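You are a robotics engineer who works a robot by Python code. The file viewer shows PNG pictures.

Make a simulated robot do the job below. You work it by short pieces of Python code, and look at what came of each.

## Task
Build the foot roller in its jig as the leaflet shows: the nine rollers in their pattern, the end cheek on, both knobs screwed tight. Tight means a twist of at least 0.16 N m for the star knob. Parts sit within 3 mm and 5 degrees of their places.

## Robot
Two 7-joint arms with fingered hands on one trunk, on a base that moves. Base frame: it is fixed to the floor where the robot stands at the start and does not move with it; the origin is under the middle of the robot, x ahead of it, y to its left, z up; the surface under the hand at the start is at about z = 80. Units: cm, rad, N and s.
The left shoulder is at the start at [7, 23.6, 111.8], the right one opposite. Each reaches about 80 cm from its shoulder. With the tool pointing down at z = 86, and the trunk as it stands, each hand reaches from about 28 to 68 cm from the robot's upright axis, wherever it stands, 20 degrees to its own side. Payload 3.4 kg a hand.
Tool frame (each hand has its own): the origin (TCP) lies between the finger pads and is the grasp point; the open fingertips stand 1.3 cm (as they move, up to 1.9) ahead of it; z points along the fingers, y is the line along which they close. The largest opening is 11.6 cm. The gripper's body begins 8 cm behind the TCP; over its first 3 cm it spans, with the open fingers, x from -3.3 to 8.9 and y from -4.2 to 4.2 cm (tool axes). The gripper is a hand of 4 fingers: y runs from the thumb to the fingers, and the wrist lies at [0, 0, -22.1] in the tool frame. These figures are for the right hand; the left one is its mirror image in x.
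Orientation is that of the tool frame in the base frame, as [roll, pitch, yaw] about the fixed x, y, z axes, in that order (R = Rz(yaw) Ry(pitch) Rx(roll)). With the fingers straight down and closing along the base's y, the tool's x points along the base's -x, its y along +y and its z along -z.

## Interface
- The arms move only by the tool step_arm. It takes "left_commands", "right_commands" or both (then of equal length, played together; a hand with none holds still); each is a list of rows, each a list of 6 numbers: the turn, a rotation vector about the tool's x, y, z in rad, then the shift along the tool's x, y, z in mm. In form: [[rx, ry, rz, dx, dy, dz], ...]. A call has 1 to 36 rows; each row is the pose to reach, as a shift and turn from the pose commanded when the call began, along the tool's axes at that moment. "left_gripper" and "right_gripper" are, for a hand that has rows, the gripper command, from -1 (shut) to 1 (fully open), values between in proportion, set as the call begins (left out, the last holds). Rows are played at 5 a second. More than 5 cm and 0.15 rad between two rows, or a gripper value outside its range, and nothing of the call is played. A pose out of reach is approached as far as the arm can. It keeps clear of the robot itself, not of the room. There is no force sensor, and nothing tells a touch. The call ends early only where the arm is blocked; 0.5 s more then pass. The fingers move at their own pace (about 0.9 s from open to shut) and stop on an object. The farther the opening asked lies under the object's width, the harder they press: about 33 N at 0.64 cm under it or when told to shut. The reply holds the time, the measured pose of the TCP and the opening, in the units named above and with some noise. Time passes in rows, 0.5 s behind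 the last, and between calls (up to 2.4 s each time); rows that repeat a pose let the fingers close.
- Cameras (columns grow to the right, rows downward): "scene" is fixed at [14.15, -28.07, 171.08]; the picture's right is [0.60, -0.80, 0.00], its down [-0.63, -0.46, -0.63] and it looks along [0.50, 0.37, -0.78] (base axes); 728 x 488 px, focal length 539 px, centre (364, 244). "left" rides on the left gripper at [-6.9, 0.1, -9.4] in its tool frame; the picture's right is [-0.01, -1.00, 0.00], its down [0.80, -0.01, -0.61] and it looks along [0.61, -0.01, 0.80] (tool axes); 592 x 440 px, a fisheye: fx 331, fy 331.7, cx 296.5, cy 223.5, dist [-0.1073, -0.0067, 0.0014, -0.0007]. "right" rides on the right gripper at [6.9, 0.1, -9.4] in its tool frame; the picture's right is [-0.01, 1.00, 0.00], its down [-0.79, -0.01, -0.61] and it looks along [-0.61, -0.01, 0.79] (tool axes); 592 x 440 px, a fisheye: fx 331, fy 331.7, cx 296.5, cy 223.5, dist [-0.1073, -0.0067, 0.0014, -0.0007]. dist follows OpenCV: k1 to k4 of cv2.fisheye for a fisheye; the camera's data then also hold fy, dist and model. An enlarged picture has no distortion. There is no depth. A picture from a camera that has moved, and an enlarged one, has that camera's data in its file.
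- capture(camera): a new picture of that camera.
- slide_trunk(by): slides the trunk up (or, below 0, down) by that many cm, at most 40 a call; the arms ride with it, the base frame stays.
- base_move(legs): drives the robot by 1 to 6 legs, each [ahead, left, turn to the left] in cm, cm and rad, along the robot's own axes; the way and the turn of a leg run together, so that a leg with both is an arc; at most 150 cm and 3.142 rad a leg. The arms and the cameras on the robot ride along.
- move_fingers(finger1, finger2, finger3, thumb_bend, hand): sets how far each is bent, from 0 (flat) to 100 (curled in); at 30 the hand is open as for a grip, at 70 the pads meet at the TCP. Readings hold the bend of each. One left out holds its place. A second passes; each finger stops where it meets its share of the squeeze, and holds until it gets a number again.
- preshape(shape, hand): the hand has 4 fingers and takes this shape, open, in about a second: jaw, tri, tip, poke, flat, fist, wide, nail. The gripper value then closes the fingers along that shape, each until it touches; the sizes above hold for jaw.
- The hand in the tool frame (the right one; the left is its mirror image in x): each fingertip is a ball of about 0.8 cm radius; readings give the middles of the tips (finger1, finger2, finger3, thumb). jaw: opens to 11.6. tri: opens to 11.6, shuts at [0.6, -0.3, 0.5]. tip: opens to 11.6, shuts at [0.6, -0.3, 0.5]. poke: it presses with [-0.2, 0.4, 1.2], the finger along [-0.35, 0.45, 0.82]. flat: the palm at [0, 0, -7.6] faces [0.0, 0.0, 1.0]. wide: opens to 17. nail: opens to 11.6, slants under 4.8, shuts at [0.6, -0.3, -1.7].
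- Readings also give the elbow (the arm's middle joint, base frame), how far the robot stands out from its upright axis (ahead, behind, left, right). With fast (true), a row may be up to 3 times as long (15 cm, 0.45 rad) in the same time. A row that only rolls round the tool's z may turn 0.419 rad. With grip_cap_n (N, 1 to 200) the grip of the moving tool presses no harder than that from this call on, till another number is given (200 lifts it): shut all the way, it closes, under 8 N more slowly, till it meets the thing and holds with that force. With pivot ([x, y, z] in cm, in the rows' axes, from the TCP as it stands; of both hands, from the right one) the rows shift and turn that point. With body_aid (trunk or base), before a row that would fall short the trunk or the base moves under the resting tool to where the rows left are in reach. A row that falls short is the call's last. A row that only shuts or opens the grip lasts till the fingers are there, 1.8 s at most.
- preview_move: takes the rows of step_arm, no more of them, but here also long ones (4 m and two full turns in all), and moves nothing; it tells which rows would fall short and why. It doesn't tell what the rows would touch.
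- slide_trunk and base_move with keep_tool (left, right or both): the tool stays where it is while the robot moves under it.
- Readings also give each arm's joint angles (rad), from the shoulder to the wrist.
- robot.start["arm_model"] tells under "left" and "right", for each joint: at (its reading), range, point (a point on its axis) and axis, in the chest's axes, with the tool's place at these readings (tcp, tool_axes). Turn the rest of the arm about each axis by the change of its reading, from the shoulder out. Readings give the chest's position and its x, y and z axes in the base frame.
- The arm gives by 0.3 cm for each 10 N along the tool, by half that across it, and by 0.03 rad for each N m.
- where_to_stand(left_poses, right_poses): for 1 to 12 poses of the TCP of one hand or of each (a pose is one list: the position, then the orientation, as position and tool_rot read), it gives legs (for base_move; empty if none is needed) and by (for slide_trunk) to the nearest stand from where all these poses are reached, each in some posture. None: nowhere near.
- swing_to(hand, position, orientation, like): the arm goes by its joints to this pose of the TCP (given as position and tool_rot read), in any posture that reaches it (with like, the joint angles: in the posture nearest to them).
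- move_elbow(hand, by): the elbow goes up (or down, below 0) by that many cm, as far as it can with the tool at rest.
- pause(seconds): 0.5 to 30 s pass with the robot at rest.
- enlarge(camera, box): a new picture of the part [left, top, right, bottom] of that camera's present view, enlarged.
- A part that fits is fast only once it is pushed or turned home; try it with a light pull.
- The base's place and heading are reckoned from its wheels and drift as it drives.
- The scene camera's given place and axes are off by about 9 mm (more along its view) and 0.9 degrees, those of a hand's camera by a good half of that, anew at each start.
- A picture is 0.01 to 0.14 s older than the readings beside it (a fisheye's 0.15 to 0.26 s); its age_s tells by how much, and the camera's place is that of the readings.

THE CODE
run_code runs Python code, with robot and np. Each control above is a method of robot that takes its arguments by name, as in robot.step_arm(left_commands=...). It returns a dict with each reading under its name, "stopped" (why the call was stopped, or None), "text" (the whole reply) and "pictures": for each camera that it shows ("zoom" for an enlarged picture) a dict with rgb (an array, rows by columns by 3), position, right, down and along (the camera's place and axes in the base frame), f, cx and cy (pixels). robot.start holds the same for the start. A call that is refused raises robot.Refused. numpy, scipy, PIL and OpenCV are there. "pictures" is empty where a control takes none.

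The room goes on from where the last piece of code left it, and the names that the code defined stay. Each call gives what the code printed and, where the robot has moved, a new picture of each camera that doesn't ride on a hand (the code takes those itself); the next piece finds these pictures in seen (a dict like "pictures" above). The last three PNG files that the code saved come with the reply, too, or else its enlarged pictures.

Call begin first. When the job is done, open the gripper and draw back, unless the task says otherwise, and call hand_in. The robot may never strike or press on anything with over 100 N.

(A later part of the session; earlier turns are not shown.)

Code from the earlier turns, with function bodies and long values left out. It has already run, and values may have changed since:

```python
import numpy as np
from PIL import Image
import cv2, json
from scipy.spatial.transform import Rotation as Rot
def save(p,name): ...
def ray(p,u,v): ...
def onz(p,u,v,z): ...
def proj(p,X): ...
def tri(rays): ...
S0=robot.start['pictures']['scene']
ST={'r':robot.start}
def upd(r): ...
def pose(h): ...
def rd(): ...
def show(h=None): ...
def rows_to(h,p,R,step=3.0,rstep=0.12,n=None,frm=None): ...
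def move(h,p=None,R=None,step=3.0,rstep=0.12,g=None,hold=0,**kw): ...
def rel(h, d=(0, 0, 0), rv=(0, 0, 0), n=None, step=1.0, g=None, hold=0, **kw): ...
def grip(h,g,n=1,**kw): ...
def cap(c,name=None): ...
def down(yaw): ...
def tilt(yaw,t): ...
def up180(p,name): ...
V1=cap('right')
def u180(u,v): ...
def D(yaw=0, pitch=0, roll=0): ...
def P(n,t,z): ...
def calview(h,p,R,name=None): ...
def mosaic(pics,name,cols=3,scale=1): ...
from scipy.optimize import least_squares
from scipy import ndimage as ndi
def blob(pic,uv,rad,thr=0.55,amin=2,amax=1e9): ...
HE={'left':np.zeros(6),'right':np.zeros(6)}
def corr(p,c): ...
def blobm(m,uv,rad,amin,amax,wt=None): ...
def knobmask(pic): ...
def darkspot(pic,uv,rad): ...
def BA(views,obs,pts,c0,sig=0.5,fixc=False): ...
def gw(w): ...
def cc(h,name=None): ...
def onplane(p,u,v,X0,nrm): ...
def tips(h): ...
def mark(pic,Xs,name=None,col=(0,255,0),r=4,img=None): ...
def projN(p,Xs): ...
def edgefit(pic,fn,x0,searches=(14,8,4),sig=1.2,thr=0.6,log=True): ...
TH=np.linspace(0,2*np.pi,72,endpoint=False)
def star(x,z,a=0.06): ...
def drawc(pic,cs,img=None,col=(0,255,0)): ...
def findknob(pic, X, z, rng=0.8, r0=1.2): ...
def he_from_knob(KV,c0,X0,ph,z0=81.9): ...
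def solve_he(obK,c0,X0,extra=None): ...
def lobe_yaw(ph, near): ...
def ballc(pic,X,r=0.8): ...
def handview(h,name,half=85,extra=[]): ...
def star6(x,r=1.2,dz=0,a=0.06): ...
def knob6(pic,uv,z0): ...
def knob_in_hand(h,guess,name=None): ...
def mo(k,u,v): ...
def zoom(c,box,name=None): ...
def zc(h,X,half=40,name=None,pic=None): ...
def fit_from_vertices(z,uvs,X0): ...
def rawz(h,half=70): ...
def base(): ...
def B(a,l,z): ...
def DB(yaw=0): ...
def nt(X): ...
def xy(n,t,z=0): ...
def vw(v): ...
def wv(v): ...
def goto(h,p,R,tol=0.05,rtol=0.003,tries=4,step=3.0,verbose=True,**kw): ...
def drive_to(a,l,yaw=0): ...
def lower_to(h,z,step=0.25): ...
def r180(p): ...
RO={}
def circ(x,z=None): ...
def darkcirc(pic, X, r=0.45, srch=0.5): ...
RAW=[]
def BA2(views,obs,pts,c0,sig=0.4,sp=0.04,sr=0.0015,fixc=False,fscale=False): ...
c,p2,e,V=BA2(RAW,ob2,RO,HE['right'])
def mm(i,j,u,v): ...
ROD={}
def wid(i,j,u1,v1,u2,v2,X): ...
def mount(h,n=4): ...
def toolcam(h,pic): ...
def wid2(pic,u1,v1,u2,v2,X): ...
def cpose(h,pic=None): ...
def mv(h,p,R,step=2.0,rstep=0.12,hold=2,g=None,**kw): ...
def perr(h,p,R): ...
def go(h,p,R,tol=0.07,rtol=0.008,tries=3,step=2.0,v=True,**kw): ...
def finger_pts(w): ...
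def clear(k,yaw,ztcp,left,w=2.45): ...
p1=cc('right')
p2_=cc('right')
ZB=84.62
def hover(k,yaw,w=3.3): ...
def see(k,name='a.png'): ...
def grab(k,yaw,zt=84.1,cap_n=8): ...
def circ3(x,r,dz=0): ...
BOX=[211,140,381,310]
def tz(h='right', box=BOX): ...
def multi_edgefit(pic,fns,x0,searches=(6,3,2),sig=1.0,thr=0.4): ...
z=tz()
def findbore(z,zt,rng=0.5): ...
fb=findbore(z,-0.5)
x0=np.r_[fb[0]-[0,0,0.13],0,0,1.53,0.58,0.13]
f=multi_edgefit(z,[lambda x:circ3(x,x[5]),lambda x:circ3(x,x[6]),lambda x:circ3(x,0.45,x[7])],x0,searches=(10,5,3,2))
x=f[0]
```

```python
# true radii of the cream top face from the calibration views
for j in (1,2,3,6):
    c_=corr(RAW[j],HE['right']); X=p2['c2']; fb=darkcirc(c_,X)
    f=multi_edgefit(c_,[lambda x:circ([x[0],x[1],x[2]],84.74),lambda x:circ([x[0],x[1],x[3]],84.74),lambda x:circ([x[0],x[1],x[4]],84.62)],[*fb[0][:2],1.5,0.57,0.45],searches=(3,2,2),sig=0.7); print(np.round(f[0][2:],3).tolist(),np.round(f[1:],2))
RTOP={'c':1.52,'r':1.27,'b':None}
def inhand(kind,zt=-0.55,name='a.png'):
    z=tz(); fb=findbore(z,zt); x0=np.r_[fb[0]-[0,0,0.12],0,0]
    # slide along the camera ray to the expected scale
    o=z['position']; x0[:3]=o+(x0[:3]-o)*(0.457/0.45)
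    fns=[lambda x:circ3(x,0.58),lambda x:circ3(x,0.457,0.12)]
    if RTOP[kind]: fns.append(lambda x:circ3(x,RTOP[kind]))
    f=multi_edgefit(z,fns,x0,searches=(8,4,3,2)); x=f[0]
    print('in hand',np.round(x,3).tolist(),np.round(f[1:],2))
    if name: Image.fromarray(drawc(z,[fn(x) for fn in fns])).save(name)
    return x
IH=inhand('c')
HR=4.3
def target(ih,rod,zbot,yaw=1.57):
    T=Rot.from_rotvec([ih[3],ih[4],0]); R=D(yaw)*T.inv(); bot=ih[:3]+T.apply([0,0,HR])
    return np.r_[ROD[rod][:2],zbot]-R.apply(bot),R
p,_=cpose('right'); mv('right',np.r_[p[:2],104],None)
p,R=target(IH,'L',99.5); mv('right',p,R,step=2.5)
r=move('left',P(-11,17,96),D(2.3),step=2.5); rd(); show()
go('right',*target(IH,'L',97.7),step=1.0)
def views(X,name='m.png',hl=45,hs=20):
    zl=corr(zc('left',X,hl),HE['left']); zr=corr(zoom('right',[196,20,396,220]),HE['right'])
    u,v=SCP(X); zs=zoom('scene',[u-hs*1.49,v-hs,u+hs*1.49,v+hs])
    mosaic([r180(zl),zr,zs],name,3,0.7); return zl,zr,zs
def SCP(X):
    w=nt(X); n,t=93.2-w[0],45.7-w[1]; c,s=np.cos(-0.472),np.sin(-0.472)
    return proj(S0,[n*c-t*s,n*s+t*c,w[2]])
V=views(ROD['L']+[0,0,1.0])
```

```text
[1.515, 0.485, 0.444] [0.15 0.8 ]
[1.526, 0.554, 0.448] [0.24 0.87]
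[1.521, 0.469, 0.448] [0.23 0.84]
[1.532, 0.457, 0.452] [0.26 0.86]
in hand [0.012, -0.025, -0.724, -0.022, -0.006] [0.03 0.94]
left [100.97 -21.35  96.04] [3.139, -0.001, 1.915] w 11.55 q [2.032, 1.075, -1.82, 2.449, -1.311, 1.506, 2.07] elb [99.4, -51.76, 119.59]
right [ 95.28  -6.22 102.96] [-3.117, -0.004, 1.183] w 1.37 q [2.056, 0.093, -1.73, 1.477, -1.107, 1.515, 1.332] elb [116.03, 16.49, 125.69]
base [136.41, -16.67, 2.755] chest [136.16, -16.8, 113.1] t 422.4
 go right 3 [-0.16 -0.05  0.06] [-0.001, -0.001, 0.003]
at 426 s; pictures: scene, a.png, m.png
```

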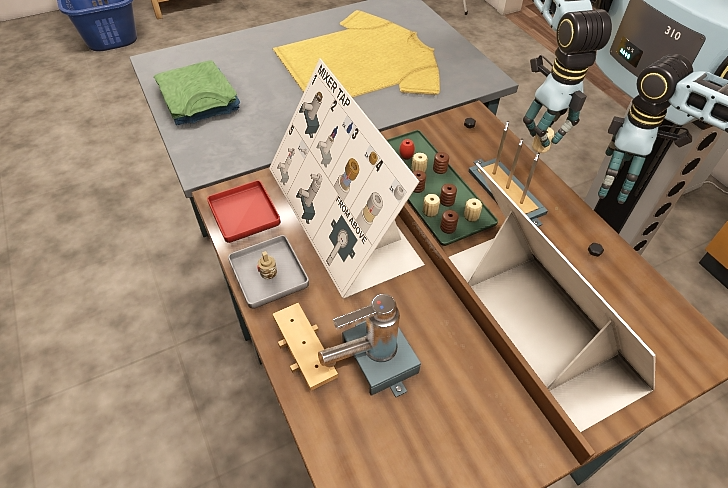

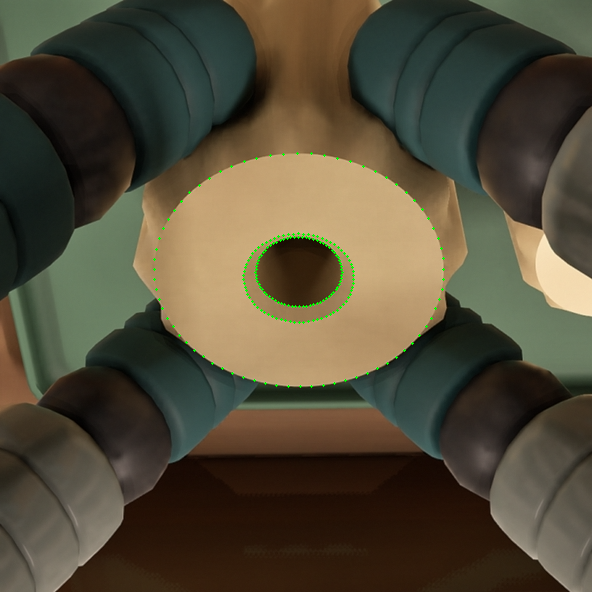

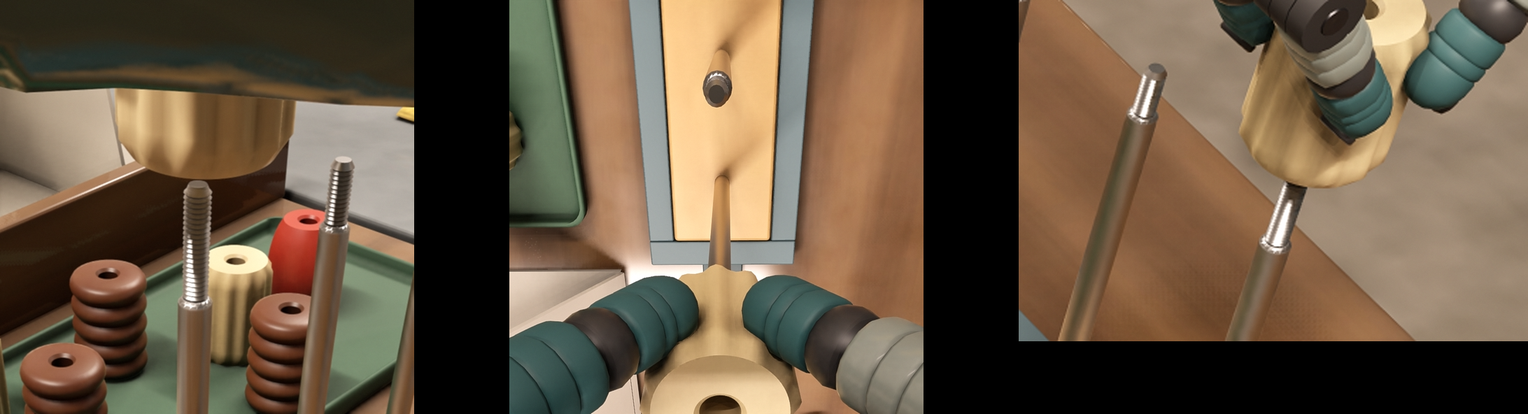

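```python
def step_to(h,p,R,gain=0.8,step=0.5,hold=2,rot=True):
    pp,RR=cpose(h); d=p-pp; d[:2]*=gain
    rv=(RR.inv()*R).as_rotvec()*(0.6 if rot else 0)
    return rel(h,d,rv,step=step,hold=hold)
def slipimg():
    z=zoom('right',BOX); return z
def topshift(kind,ih):
    z=tz(); fns=[lambda x:circ3(x,RTOP[kind] or 0.58)]
    f=multi_edgefit(z,[lambda y:circ3(np.r_[y[0],y[1],y[2],ih[3],ih[4]],RTOP[kind] or 0.58)],ih[:3],searches=(12,5,3))
    return f[0]-ih[:3],f[2],z
def descend(kind,ih,rod,zs):
    for zb in zs:
        p,R=target(ih,rod,zb); r=step_to('right',p,R); e,er=perr('right',p,R)
        d,q,z=topshift(kind,ih); print(zb,'err',e,np.round(er,3).tolist(),'slip',d,round(q,2))
        if r.get('stopped') or d[2]<-0.3 or e[2]>0.3: print('HALT'); return False
    return True
ok=descend('c',IH,'L',[97.5,96.6,95.4,94.2,93.0])
V=views(ROD['L']+[0,0,-2.0],hl=60)
```

```text
97.5 err [-0.08 -0.03 -0.11] [-0.001, -0.001, 0.003] slip [-0.05  0.05  0.01] 0.9
96.6 err [0.14 0.01 0.13] [-0.001, -0.001, 0.002] slip [-0.07  0.07  0.04] 0.65
95.4 err [ 0.18  0.15 -0.02] [0.004, 0.003, -0.005] slip [-0.06  0.05  0.03] 0.78
94.2 err [-0.09  0.03 -0.05] [0.007, 0.002, -0.005] slip [-0.05  0.06  0.03] 0.57
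93.0 err [-0.02 -0.06  0.1 ] [0.001, -0.004, 0.004] slip [-0.06  0.03  0.04] 0.92
at 434 s; pictures: scene, m.png
```

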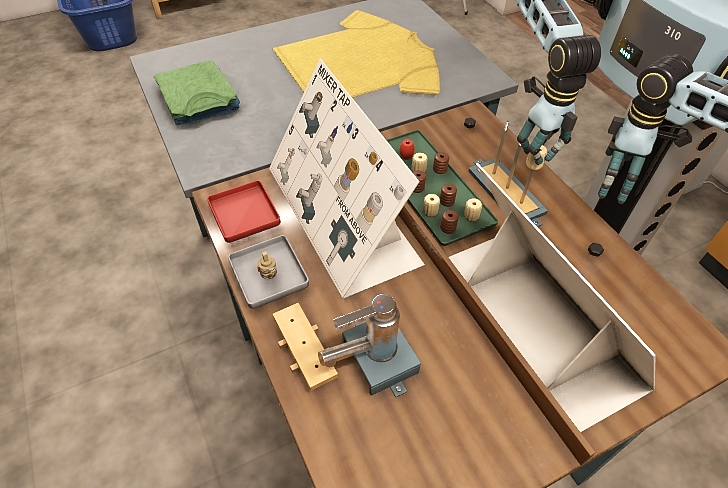

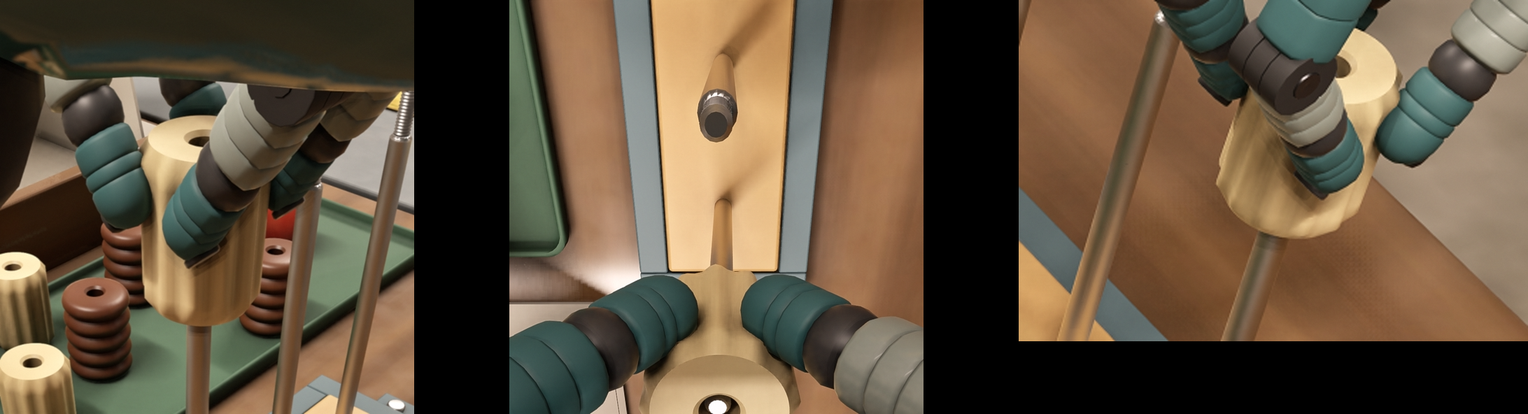

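```python
ok=descend('c',IH,'L',[91.5,90.0,88.5,87.0])
print(nt(cpose('right')[0]))
V=views(ROD['L']+[0,0,-3.0],hl=90,hs=35)
```

```text
91.5 err [-0.1   0.02 -0.02] [-0.006, 0.001, 0.003] slip [-0.03  0.03 -0.01] 0.92
90.0 err [ 0.06 -0.02  0.03] [0.0, 0.0, -0.005] slip [-0.04  0.03  0.  ] 0.89
88.5 err [-0.03  0.02 -0.02] [0.0, -0.0, 0.004] slip [-0.04  0.04 -0.01] 0.88
87.0 err [-0.02 -0.06  0.14] [-0.002, 0.001, 0.004] slip [-0.04  0.03 -0.02] 0.86
[ 0.05  5.61 90.72]
at 441 s; pictures: scene, m.png
```

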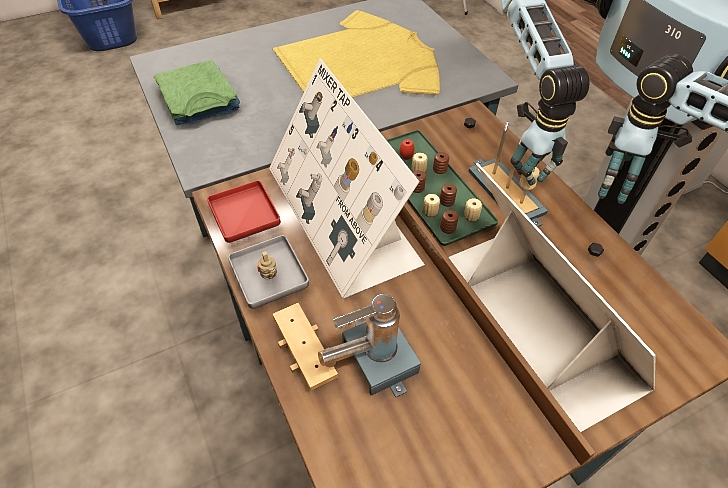

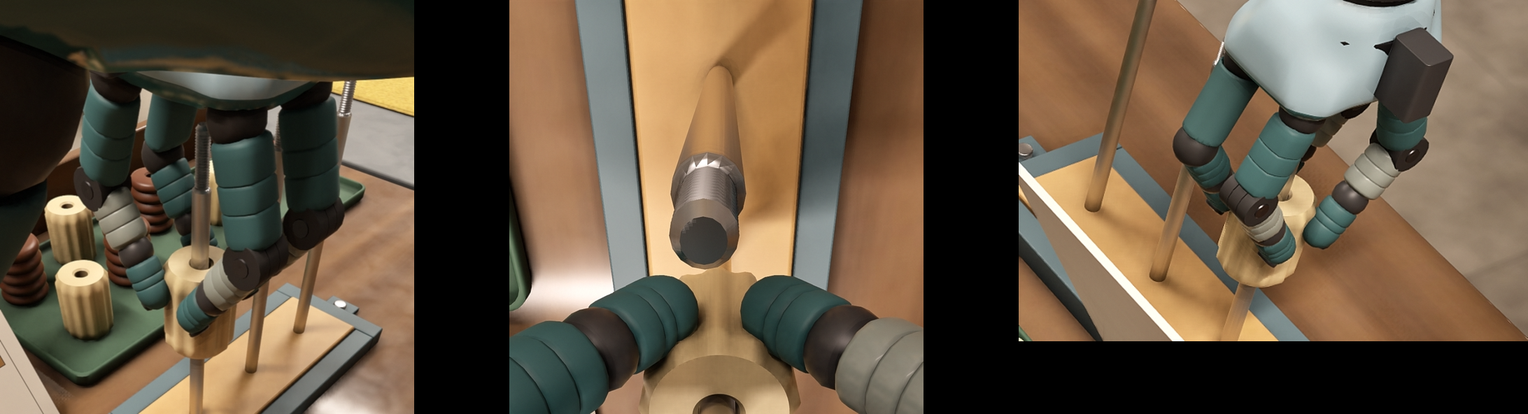

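```python
def release_up():
    r=grip('right',gw(2.2),n=2); r=grip('right',gw(3.3),n=2)
    p,R=cpose('right'); r=rel('right',[0,0,101.5-p[2]],step=1.5,hold=1)
rel('right',[0,0,-0.5],step=0.5)
release_up()
def jigview(name='m.png'):
    zl=zc('left',P(0,0,88),95); zs=zoom('scene',[465,115,570,225]); mosaic([r180(zl),zs],name,2,0.7)
jigview()
```

```text
at 446 s; pictures: scene, m.png
```

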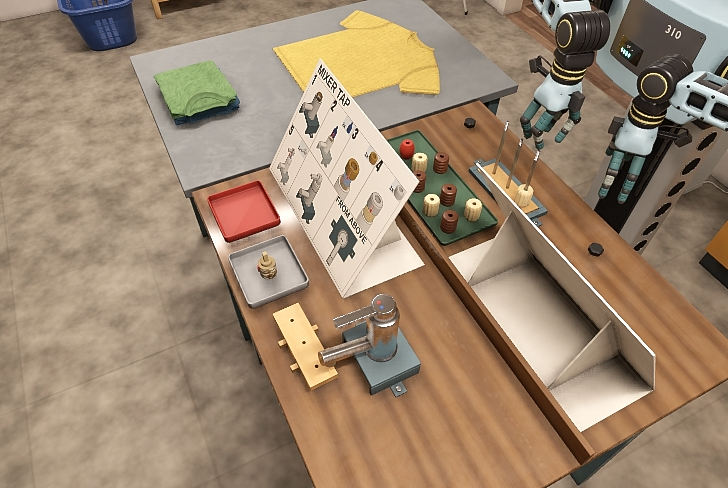

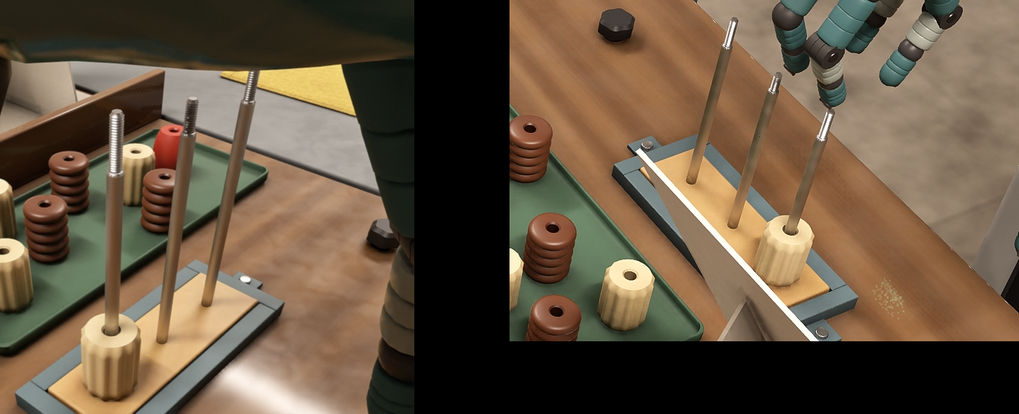

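```python
def fetch(k,yaw,zt=84.1):
    z=hover(k,yaw)
    if z is None: return None
    if not grab(k,yaw,zt): return None
    r=rel('right',[0,0,1.5],step=0.5); r=rel('right',[0,0,6],step=1.5,hold=1)
    return inhand(k[0],zt=zt-ZB,name='b.png')
IH=fetch('b1',2.8)
```

```text
go right 1 [-0.02  0.18  0.09] [0.001, 0.005, 0.002]
b1 at [ 10.56 -12.85  84.62] moved [ 0.13  0.04 -0.  ] [0.01 1.  ]
 go right 2 [-0.03  0.02 -0.  ] [-0.002, -0.003, 0.002]
b1 at [ 10.39 -12.87  84.62] moved [-0.18 -0.02  0.  ] [0.5 1. ]
 go right 2 [0.09 0.1  0.07] [-0.003, 0.0, 0.002]
1.24 [67.0, 66.0, 67.0, 67.0] [[2.0, 1.34, 0.4], [-1.93, 1.39, 0.4], [-1.96, -1.25, 0.4], [1.89, -1.06, 0.38]]
in hand [-0.06, 0.072, -0.611, -0.001, 0.0] [0.14 0.98]
at 460 s; pictures: scene, a.png, b.png
```

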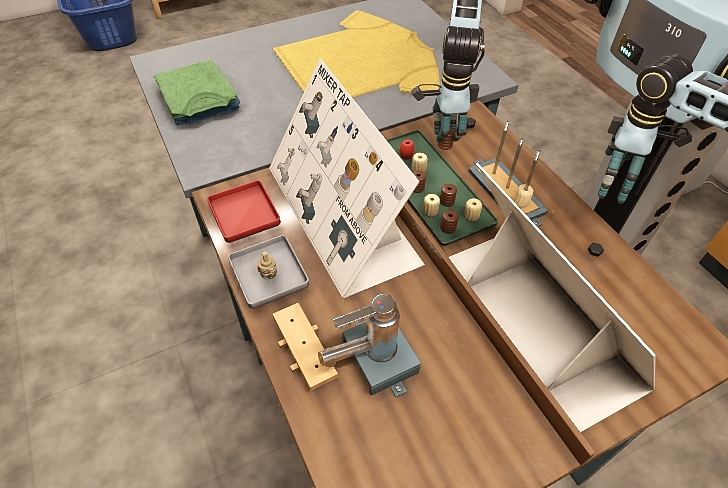

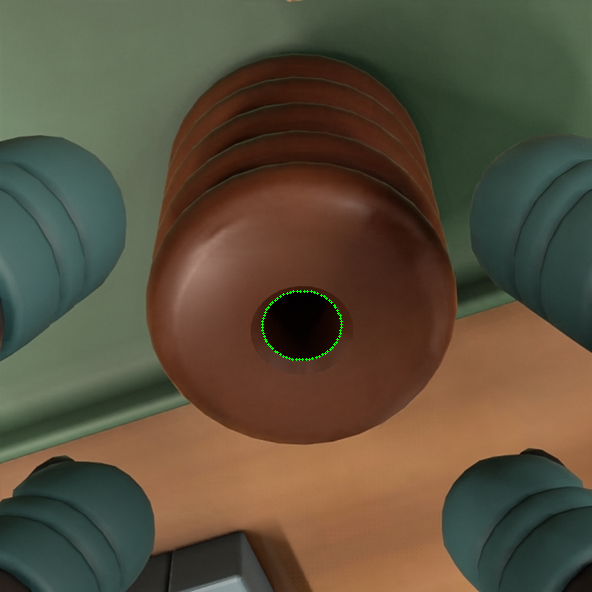

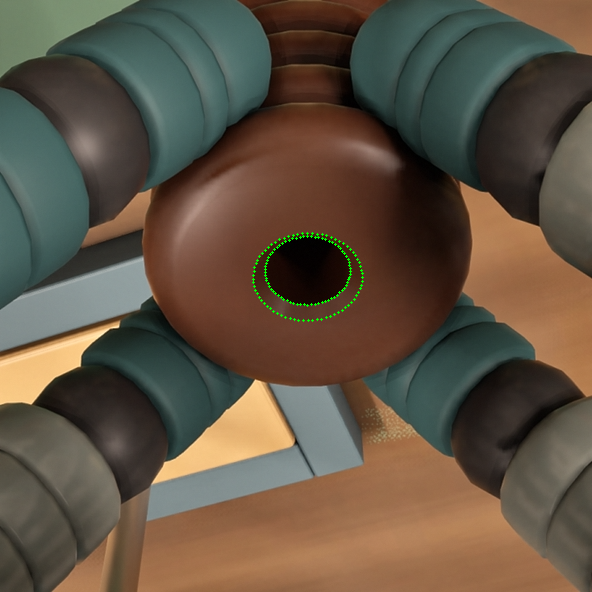

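```python
def carry(ih,rod):
    p,_=cpose('right'); mv('right',np.r_[p[:2],104],None,step=2.5)
    p,R=target(ih,rod,99.8); mv('right',p,R,step=2.5)
    go('right',*target(ih,rod,ROD[rod][2]+0.5),step=1.0,tol=0.1)
def views(X,name='m.png',hl=45,hs=20,ih=None):
    zl=corr(zc('left',X,hl),HE['left']); zr=corr(zoom('right',[196,60,396,260]),HE['right'])
    u,v=SCP(X); zs=zoom('scene',[u-hs*1.49,v-hs,u+hs*1.49,v+hs])
    mosaic([r180(zl),{'rgb':zs['rgb'][:,68:660]},zr],name,3,0.7); return zl,zr,zs
move('left',P(-11,16,97),D(2.35,0.12,-0.12),step=2)
carry(IH,'M'); V=views(ROD['M']+[0,0,1.5])
```

```text
go right 3 [-0.08  0.16  0.06] [-0.002, -0.004, -0.002]
at 469 s; pictures: scene, m.png
```

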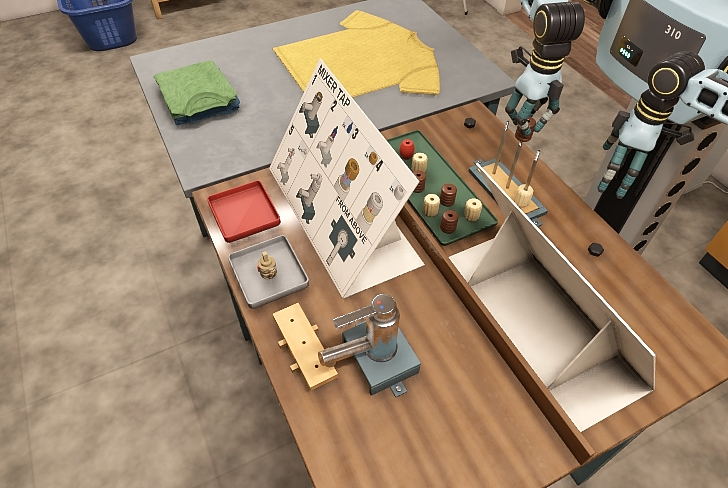

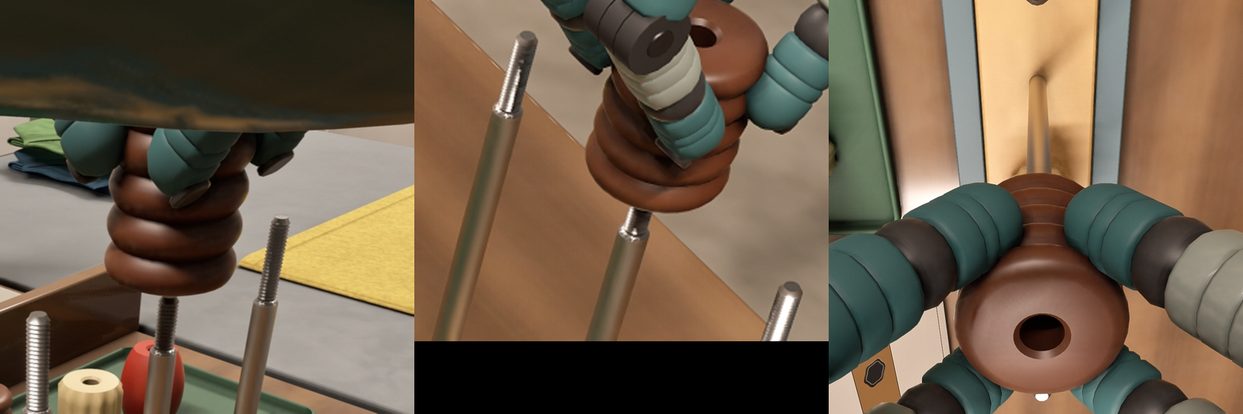

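```python
def thread(kind,ih,rod,layer):
    zt=ROD[rod][2]; seat=81.65+4.3*layer
    zmin=max(seat+0.35,90.3-(ih[2]+HR))
    zs=[zt+0.25,zt-0.7]+[z for z in [95.0,94.0,92.8,91.3,89.8,88.3] if zmin+0.4<z<zt-1.2]+[zmin]
    if not descend(kind,ih,rod,zs): return False
    release_up(); return True
ok=thread('b',IH,'M',0); jigview()
```

```text
96.4605287550222 err [ 0.06  0.13 -0.23] [-0.001, -0.006, -0.001] slip [-0.08  0.    0.07] 0.9
95.5105287550222 err [0.04 0.09 0.12] [0.004, 0.004, -0.001] slip [-0.02 -0.07  0.04] 0.83
95.0 err [-0.13 -0.03 -0.04] [-0.002, -0.0, 0.004] slip [-0.03 -0.03  0.03] 0.92
94.0 err [0.05 0.05 0.03] [-0.001, -0.0, 0.004] slip [ 0.01 -0.03 -0.01] 0.96
92.8 err [-0.11 -0.04  0.09] [0.004, -0.001, -0.002] slip [-0.   -0.03 -0.01] 1.0
91.3 err [ 0.03 -0.    0.16] [0.003, -0.002, -0.002] slip [-0.03 -0.03  0.01] 0.75
89.8 err [ 0.08 -0.11 -0.2 ] [0.001, 0.001, -0.0] slip [-0.03 -0.03  0.01] 0.69
88.3 err [-0.05 -0.1  -0.07] [0.002, -0.0, -0.003] slip [-0.03 -0.03  0.01] 0.71
86.61091174172569 err [ 0.08 -0.02 -0.01] [-0.006, 0.003, -0.002] slip [-0.03 -0.03  0.01] 0.74
at 489 s; pictures: scene, m.png
```

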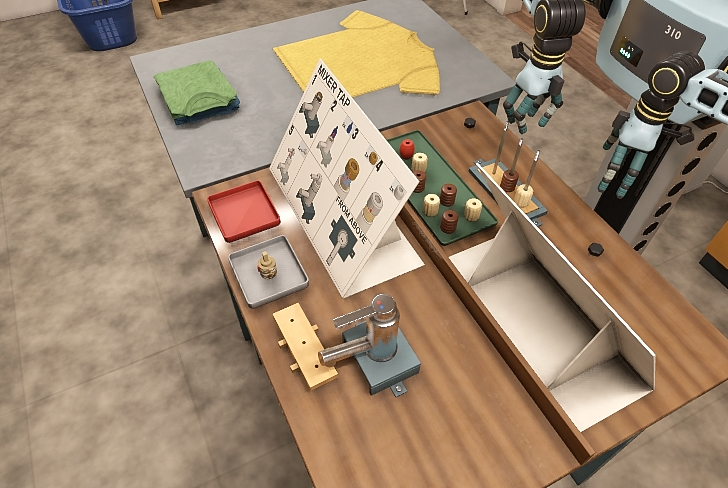

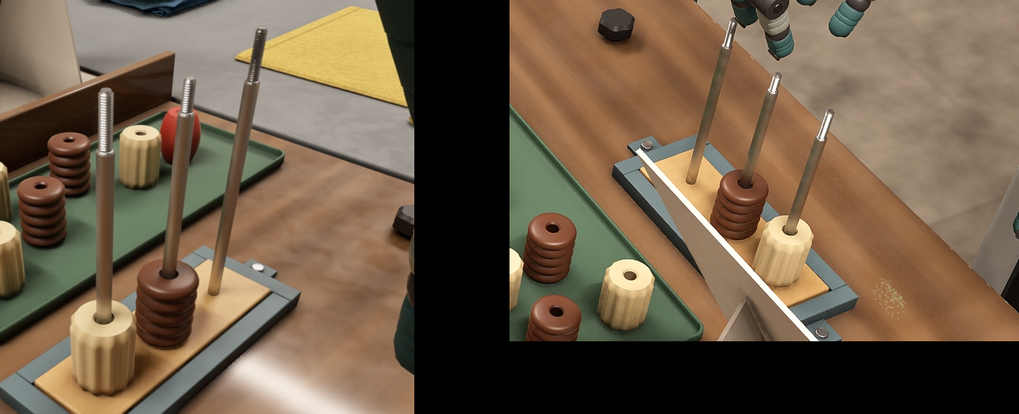

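```python
IH=fetch('c2',1.3)
if IH is not None and abs(IH[3])<0.06 and abs(IH[4])<0.06:
    carry(IH,'R'); V=views(ROD['R']+[0,0,1.5])
import os
for f_ in ['a.png']: os.remove(f_)
```

```text
go right 1 [ 0.28  0.08 -0.08] [0.001, -0.003, -0.002]
c2 at [ 15.23 -15.06  84.62] moved [-0.06 -0.15 -0.  ] [0.01 1.  ]
 go right 3 [ 0.03 -0.07  0.03] [-0.001, -0.002, -0.002]
c2 at [ 15.31 -14.97  84.62] moved [0.08 0.09 0.  ] [0.48 1.  ]
 go right 2 [ 0.1   0.04 -0.18] [-0.002, 0.001, -0.004]
1.24 [68.0, 66.0, 67.0, 67.0] [[1.92, 1.27, 0.42], [-1.85, 1.4, 0.39], [-1.82, -1.28, 0.35], [1.91, -1.16, 0.32]]
in hand [-0.084, 0.033, -0.778, -0.003, 0.003] [0.02 0.94]
 go right 3 [-0.05  0.11 -0.04] [0.0, 0.0, 0.003]
at 511 s; pictures: scene, b.png, m.png
```

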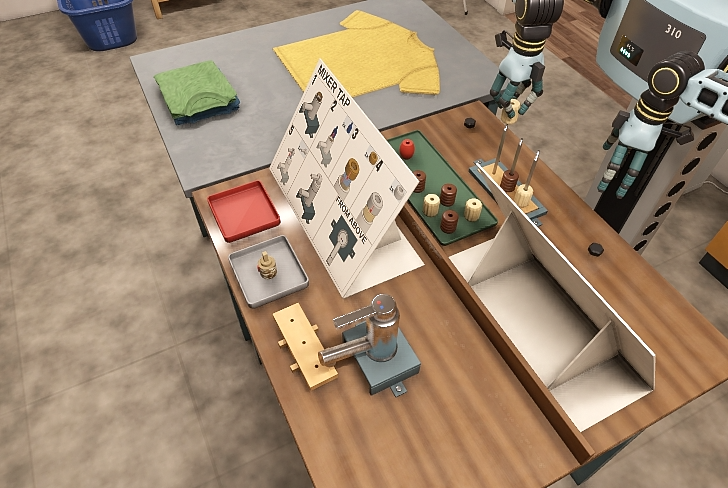

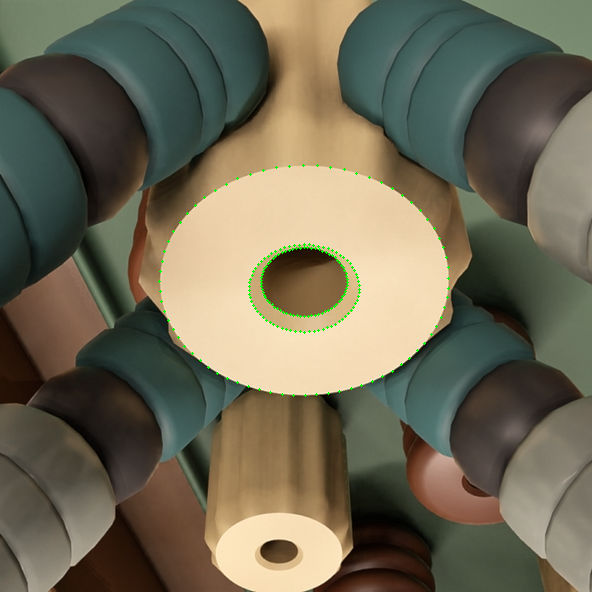

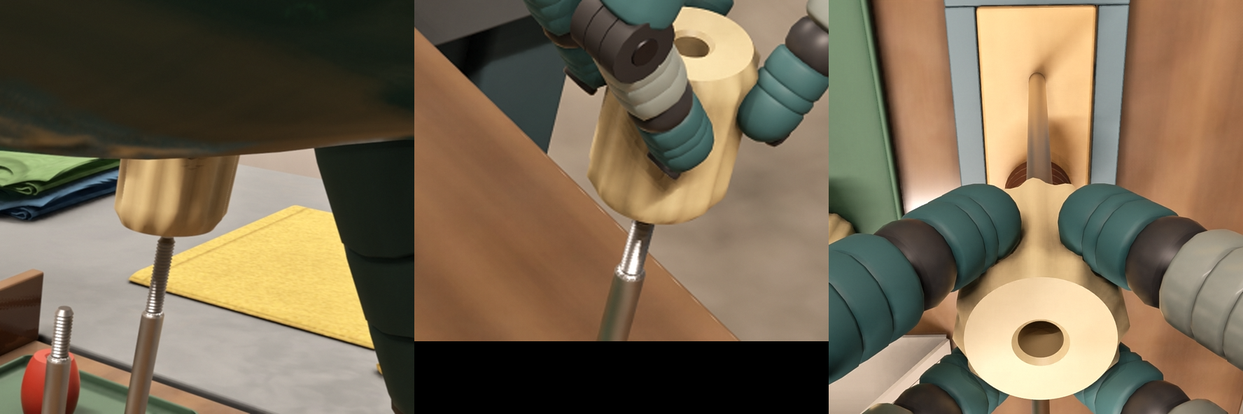

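```python
ok=thread('c',IH,'R',0); jigview()
if ok: IH=fetch('r',1.57,zt=83.0)
os.remove('a.png')
```

```text
97.36559182867559 err [ 0.04 -0.16 -0.09] [-0.001, -0.002, 0.001] slip [-0.01  0.02 -0.02] 0.96
96.41559182867559 err [0.09 0.   0.01] [0.001, -0.001, 0.003] slip [ 0.    0.01 -0.04] 0.96
95.0 err [0.07 0.06 0.06] [-0.001, -0.0, -0.008] slip [ 0.    0.01 -0.04] 0.96
94.0 err [-0.03  0.08  0.02] [-0.001, -0.0, 0.003] slip [ 0.02  0.03 -0.04] 0.9
92.8 err [ 0.01  0.   -0.11] [-0.001, -0.0, 0.004] slip [ 0.01  0.03 -0.03] 0.86
91.3 err [-0.15 -0.18  0.07] [-0.001, 0.001, 0.001] slip [-0.01  0.01 -0.04] 0.93
89.8 err [-0.05 -0.01  0.06] [-0.002, -0.0, 0.003] slip [-0.01  0.01 -0.03] 0.89
88.3 err [0.03 0.17 0.01] [0.002, -0.001, -0.005] slip [-0.01  0.01 -0.03] 0.89
86.77844247918608 err [-0.11  0.03 -0.02] [-0.0, 0.0, -0.002] slip [-0.01  0.01 -0.02] 0.92
 go right 1 [0.17 0.2  0.34] [0.002, -0.0, 0.008]
r at [ 15.41 -20.82  84.62] moved [-0.02 -0.05  0.01] [0. 1.]
 go right 3 [0.03 0.02 0.07] [-0.002, -0.006, -0.003]
r at [ 15.43 -20.68  84.62] moved [0.01 0.13 0.  ] [0.54 1.  ]
 go right 2 [0.13 0.11 0.08] [-0.001, -0.002, 0.007]
1.86 [66.0, 66.0, 66.0, 64.0] [[1.84, 1.5, 0.34], [-1.88, 1.59, 0.27], [-1.86, -1.4, 0.43], [1.9, -1.45, 0.25]]
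in hand [-0.106, 0.019, -1.698, -0.007, 0.007] [0.25 0.96]
at 544 s; pictures: scene, m.png, b.png
```

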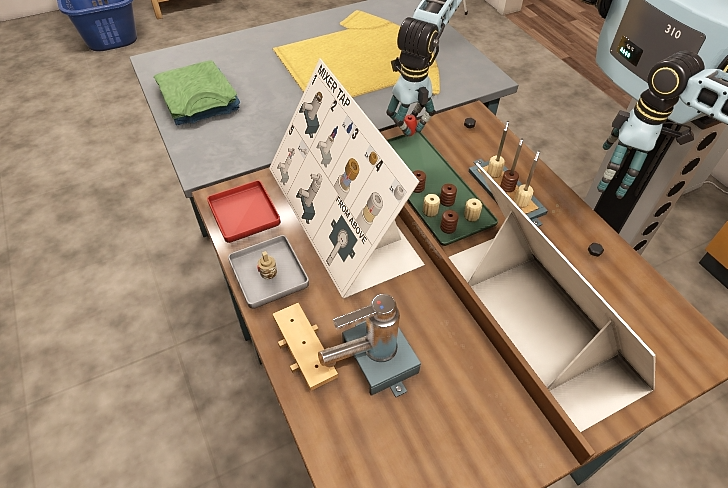

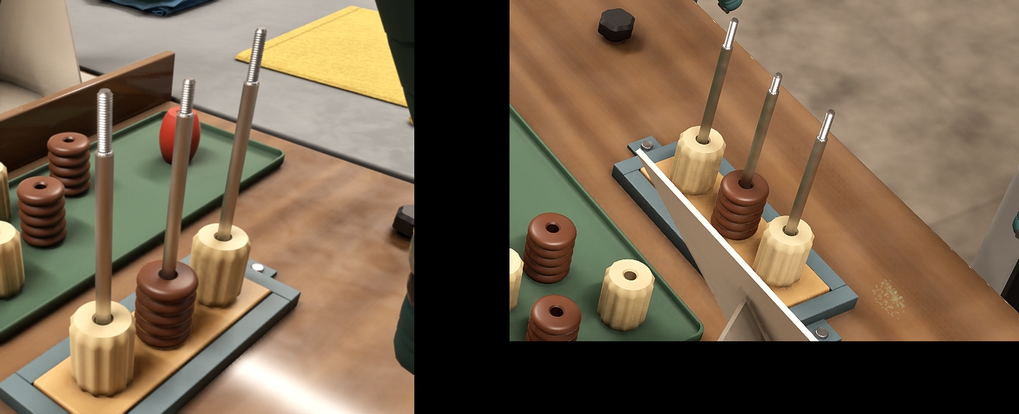

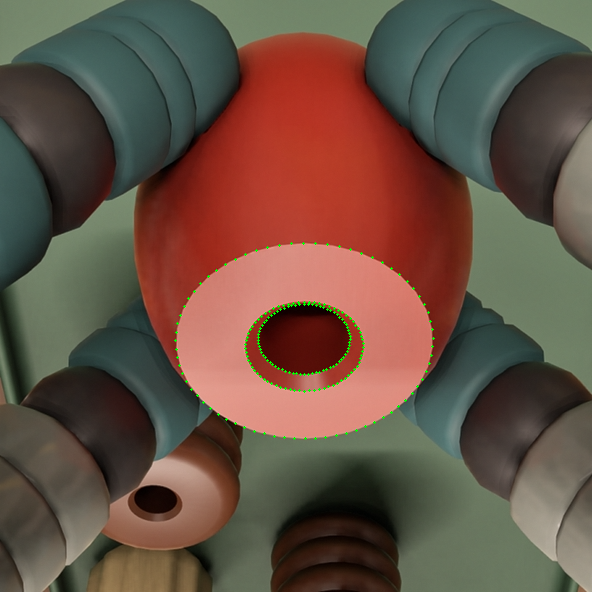

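```python
IH[0]+=0.04; IH[2]-=0.05
carry(IH,'M'); V=views(ROD['M']+[0,0,1.5])
```

```text
go right 3 [-0.03 -0.02  0.02] [-0.003, 0.012, 0.001]
at 551 s; pictures: scene, m.png
```

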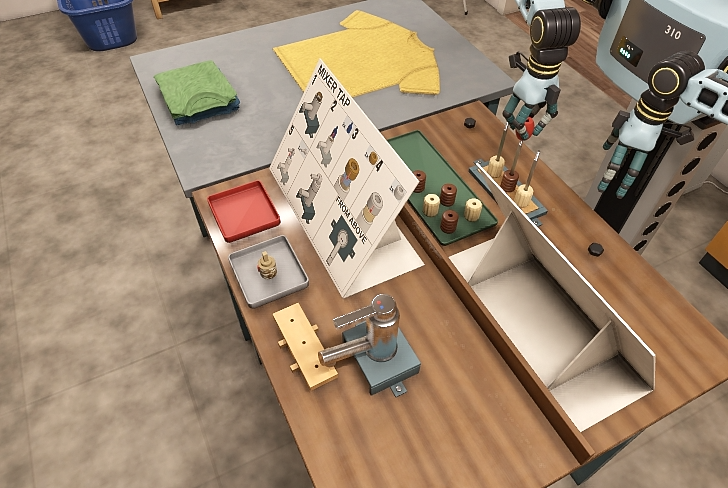

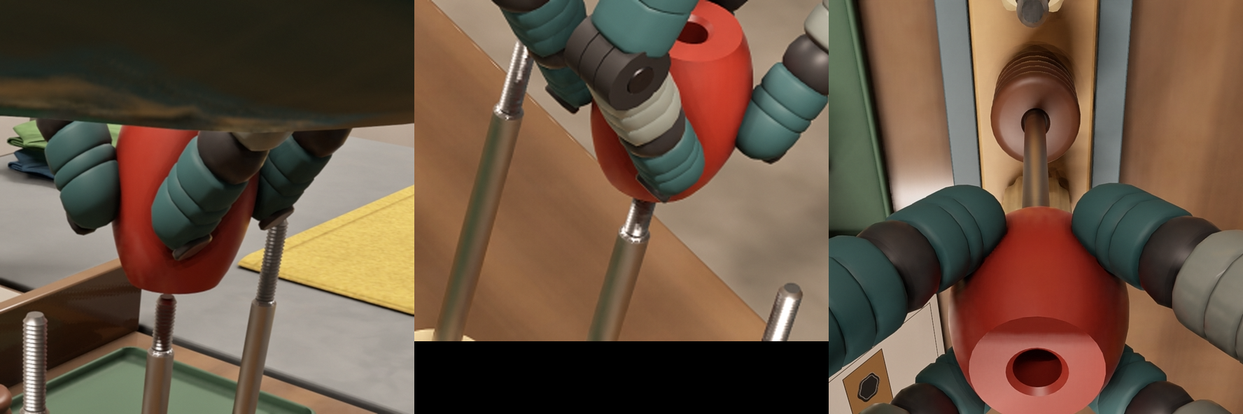

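```python
ok=thread('r',IH,'M',1); jigview()
b=onz(V1,*u180(412,603),80); nr=b-V1['position']; nr[2]=0; nr/=np.linalg.norm(nr)
print('divider top',onplane(V1,*u180(408,570),b,nr)[2])
for uv in [(168,5),(185,100),(196,135)]: print(nt(onz(p1,*uv,80)))
for uv in [(150,5),(172,100),(138,5),(163,100)]: print(nt(onz(p1,*uv,84)))
```

```text
96.4605287550222 err [ 0.1   0.07 -0.06] [-0.0, 0.001, -0.001] slip [-0.01 -0.06  0.03] 0.78
95.5105287550222 err [-0.05 -0.08 -0.13] [-0.001, 0.001, -0.002] slip [-0.01 -0.06  0.03] 0.71
95.0 err [-0.06 -0.04  0.1 ] [-0.002, -0.0, -0.001] slip [-0.01 -0.06  0.03] 0.74
94.0 err [0.09 0.04 0.03] [0.001, 0.002, 0.001] slip [ 0.02 -0.05  0.  ] 0.65
92.8 err [-0.06  0.01 -0.13] [0.001, -0.001, -0.001] slip [ 0.06 -0.05 -0.06] 0.49
91.3 err [ 0.15 -0.1   0.23] [0.001, 0.0, -0.0] slip [-0.06 -0.02  0.02] 0.97
89.8 err [-0.12  0.07 -0.06] [-0.0, 0.002, -0.001] slip [-0.05 -0.04  0.03] 0.89
88.3 err [0.01 0.07 0.  ] [-0.001, 0.002, 0.0] slip [-0.04 -0.02  0.02] 0.92
87.74772120862744 err [0.03 0.04 0.03] [-0.002, 0.001, -0.003] slip [-0.05 -0.03  0.03] 0.89
divider top 84.07169477477413
[ 24.94 -10.62  80.  ]
[25.69  3.99 80.  ]
[25.63 10.62 80.  ]
[ 25.19 -12.46  84.  ]
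[25.56  0.7  84.  ]
[ 26.48 -12.96  84.  ]
[26.66  0.48 84.  ]
at 564 s; pictures: scene, m.png
```

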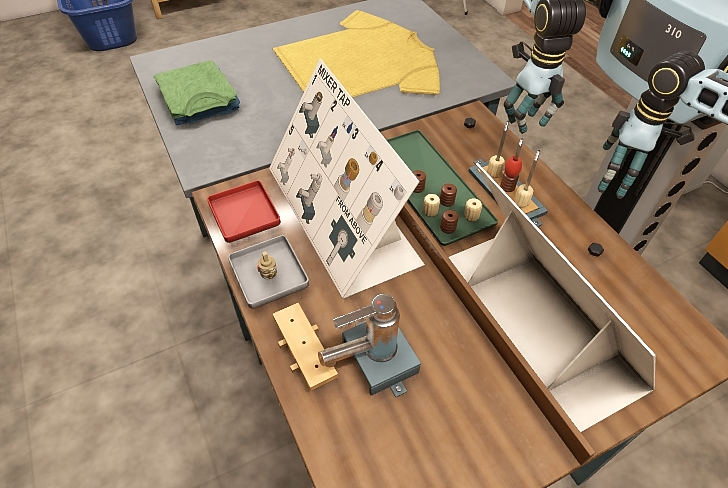

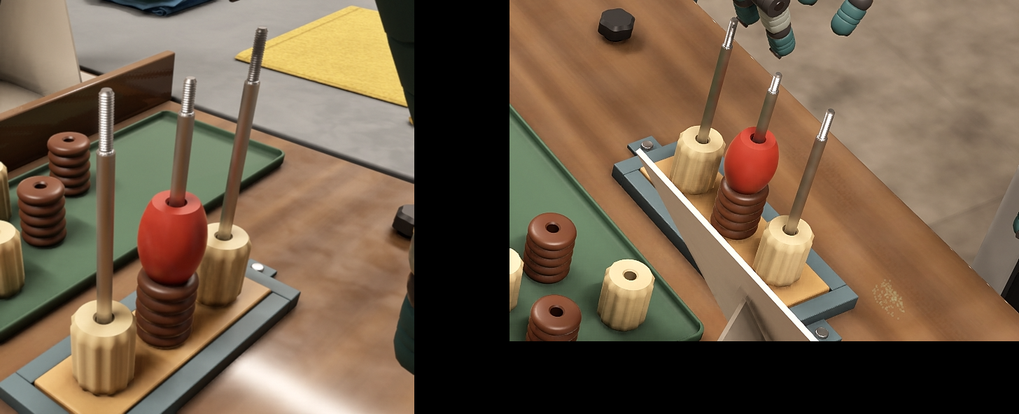

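```python
IH=fetch('b2',1.7); show('right')
if IH is not None and abs(IH[3])<0.06 and abs(IH[4])<0.06:
    carry(IH,'L'); V=views(ROD['L']+[0,0,1.0])
os.remove('a.png')
```

```text
go right 1 [0.32 0.06 0.06] [-0.002, -0.006, -0.006]
b2 at [18.81 -9.9  84.62] moved [ 0.09 -0.11 -0.  ] [0.01 1.  ]
 go right 3 [ 0.02  0.05 -0.1 ] [0.003, -0.006, 0.005]
b2 at [18.72 -9.84 84.62] moved [-0.09  0.06  0.  ] [0.42 1.  ]
 go right 2 [-0.01  0.03  0.13] [0.001, -0.002, -0.005]
1.12 [69.0, 68.0, 68.0, 68.0] [[1.92, 0.9, 0.3], [-2.01, 1.2, 0.35], [-1.95, -1.16, 0.34], [1.97, -0.74, 0.28]]
in hand [-0.074, 0.052, -0.691, -0.002, 0.01] [0.03 1.  ]
right [83.78 14.68 91.68] [3.138, 0.006, 1.32] w 1.12 q [1.705, 0.157, -1.864, 0.819, -1.281, 1.466, 0.492] elb [114.1, 19.2, 116.31]
base [136.41, -16.67, 2.755] chest [136.07, -16.81, 113.49] t 576.8
 go right 3 [0.07 0.07 0.03] [-0.003, 0.003, 0.004]
at 586 s; pictures: scene, b.png, m.png
```

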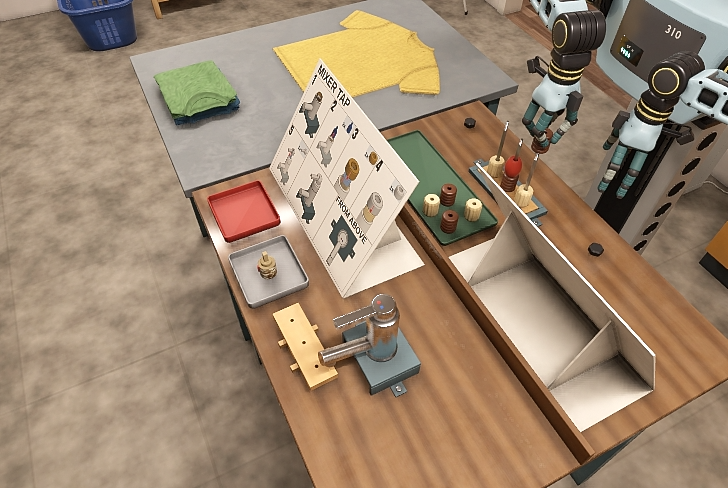

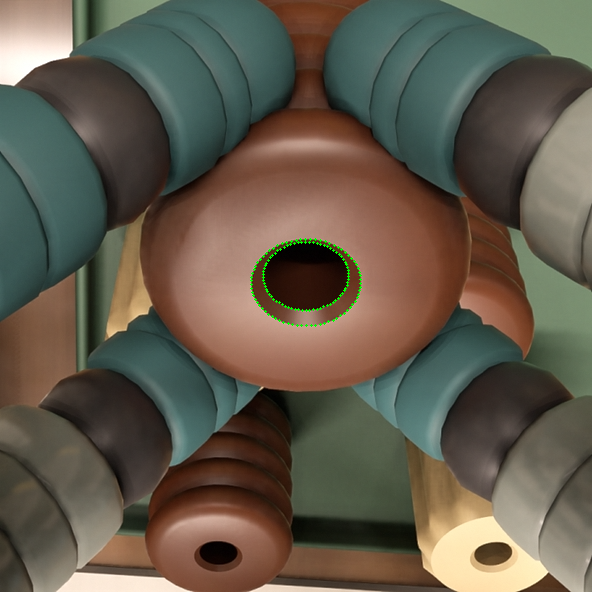

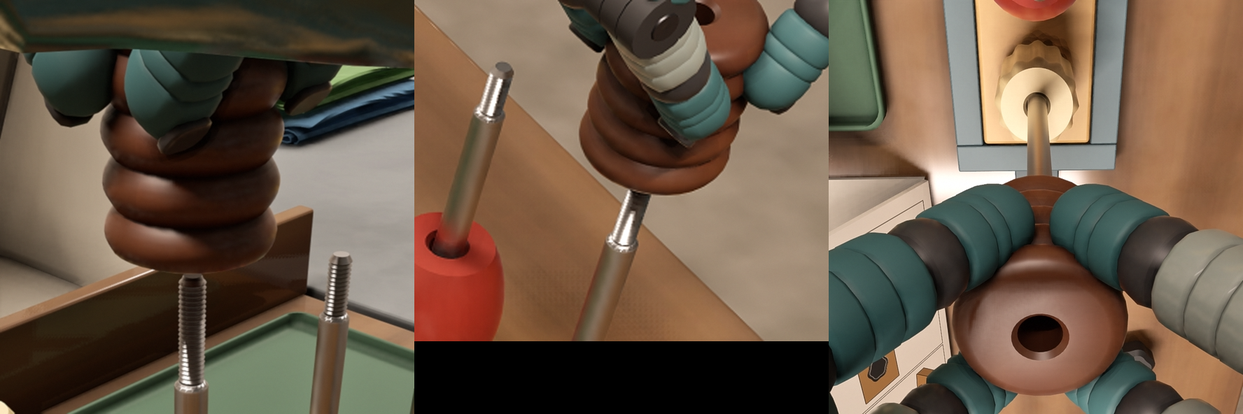

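```python
ok=thread('b',IH,'L',1); jigview('j.png')
print([(round(y,2),round(float(clear('b3',y,84.1,['c3','b4','c4'])),1)) for y in np.arange(0,0.8,0.1).tolist()])
if ok:
    IH=fetch('b3',0.33)
    if IH is not None and abs(IH[3])<0.06 and abs(IH[4])<0.06:
        carry(IH,'R'); V=views(ROD['R']+[0,0,1.0])
    os.remove('a.png')
```

```text
97.35894442870519 err [-0.   -0.33  0.09] [0.005, 0.0, -0.006] slip [-0.   -0.02  0.03] 0.93
96.40894442870518 err [-0.04 -0.08 -0.08] [-0.002, -0.005, 0.002] slip [-0.02 -0.03  0.05] 0.85
95.0 err [0.28 0.11 0.04] [-0.002, -0.004, 0.002] slip [-0.01 -0.04  0.04] 0.89
94.0 err [0.   0.06 0.14] [0.0, 0.003, 0.001] slip [ 0.04 -0.02 -0.01] 0.97
92.8 err [-0.15 -0.05 -0.11] [0.002, 0.003, 0.002] slip [ 0.   -0.02  0.03] 0.81
91.3 err [ 0.03 -0.12  0.04] [-0.004, -0.001, -0.006] slip [ 0.   -0.02  0.04] 0.79
89.8 err [-0.17  0.15 -0.04] [0.001, -0.006, 0.002] slip [-0.01 -0.03  0.04] 0.74
88.3 err [ 0.04  0.02 -0.06] [0.005, 0.004, 0.001] slip [-0.01 -0.02  0.05] 0.81
86.69102154920198 err [ 0.07 -0.07 -0.03] [-0.0, -0.003, 0.001] slip [-0.02  0.01  0.04] 0.76
[(0.0, 0.1), (0.1, 0.2), (0.2, 0.4), (0.3, 0.7), (0.4, 0.5), (0.5, 0.3), (0.6, 0.2), (0.7, 0.1)]
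 go right 1 [0.16 0.33 0.1 ] [-0.001, -0.003, 0.003]
b3 at [14.56 -2.92 84.62] moved [-0.09  0.02 -0.02] [0.45 1.  ]
 go right 3 [-0.   -0.02 -0.2 ] [-0.005, 0.009, -0.006]
b3 at [14.6  -2.94 84.62] moved [ 0.04 -0.02  0.  ] [0.01 1.  ]
 go right 2 [0.14 0.18 0.16] [-0.003, 0.004, 0.003]
1.3 [67.0, 67.0, 67.0, 66.0] [[1.91, 1.35, 0.43], [-1.83, 1.32, 0.39], [-1.89, -1.3, 0.39], [1.89, -1.18, 0.39]]
in hand [-0.031, -0.002, -0.558, -0.015, 0.007] [0.12 0.96]
 go right 3 [-0.22  0.04  0.07] [-0.004, 0.001, -0.008]
at 625 s; pictures: scene, j.png, b.png, m.png
```

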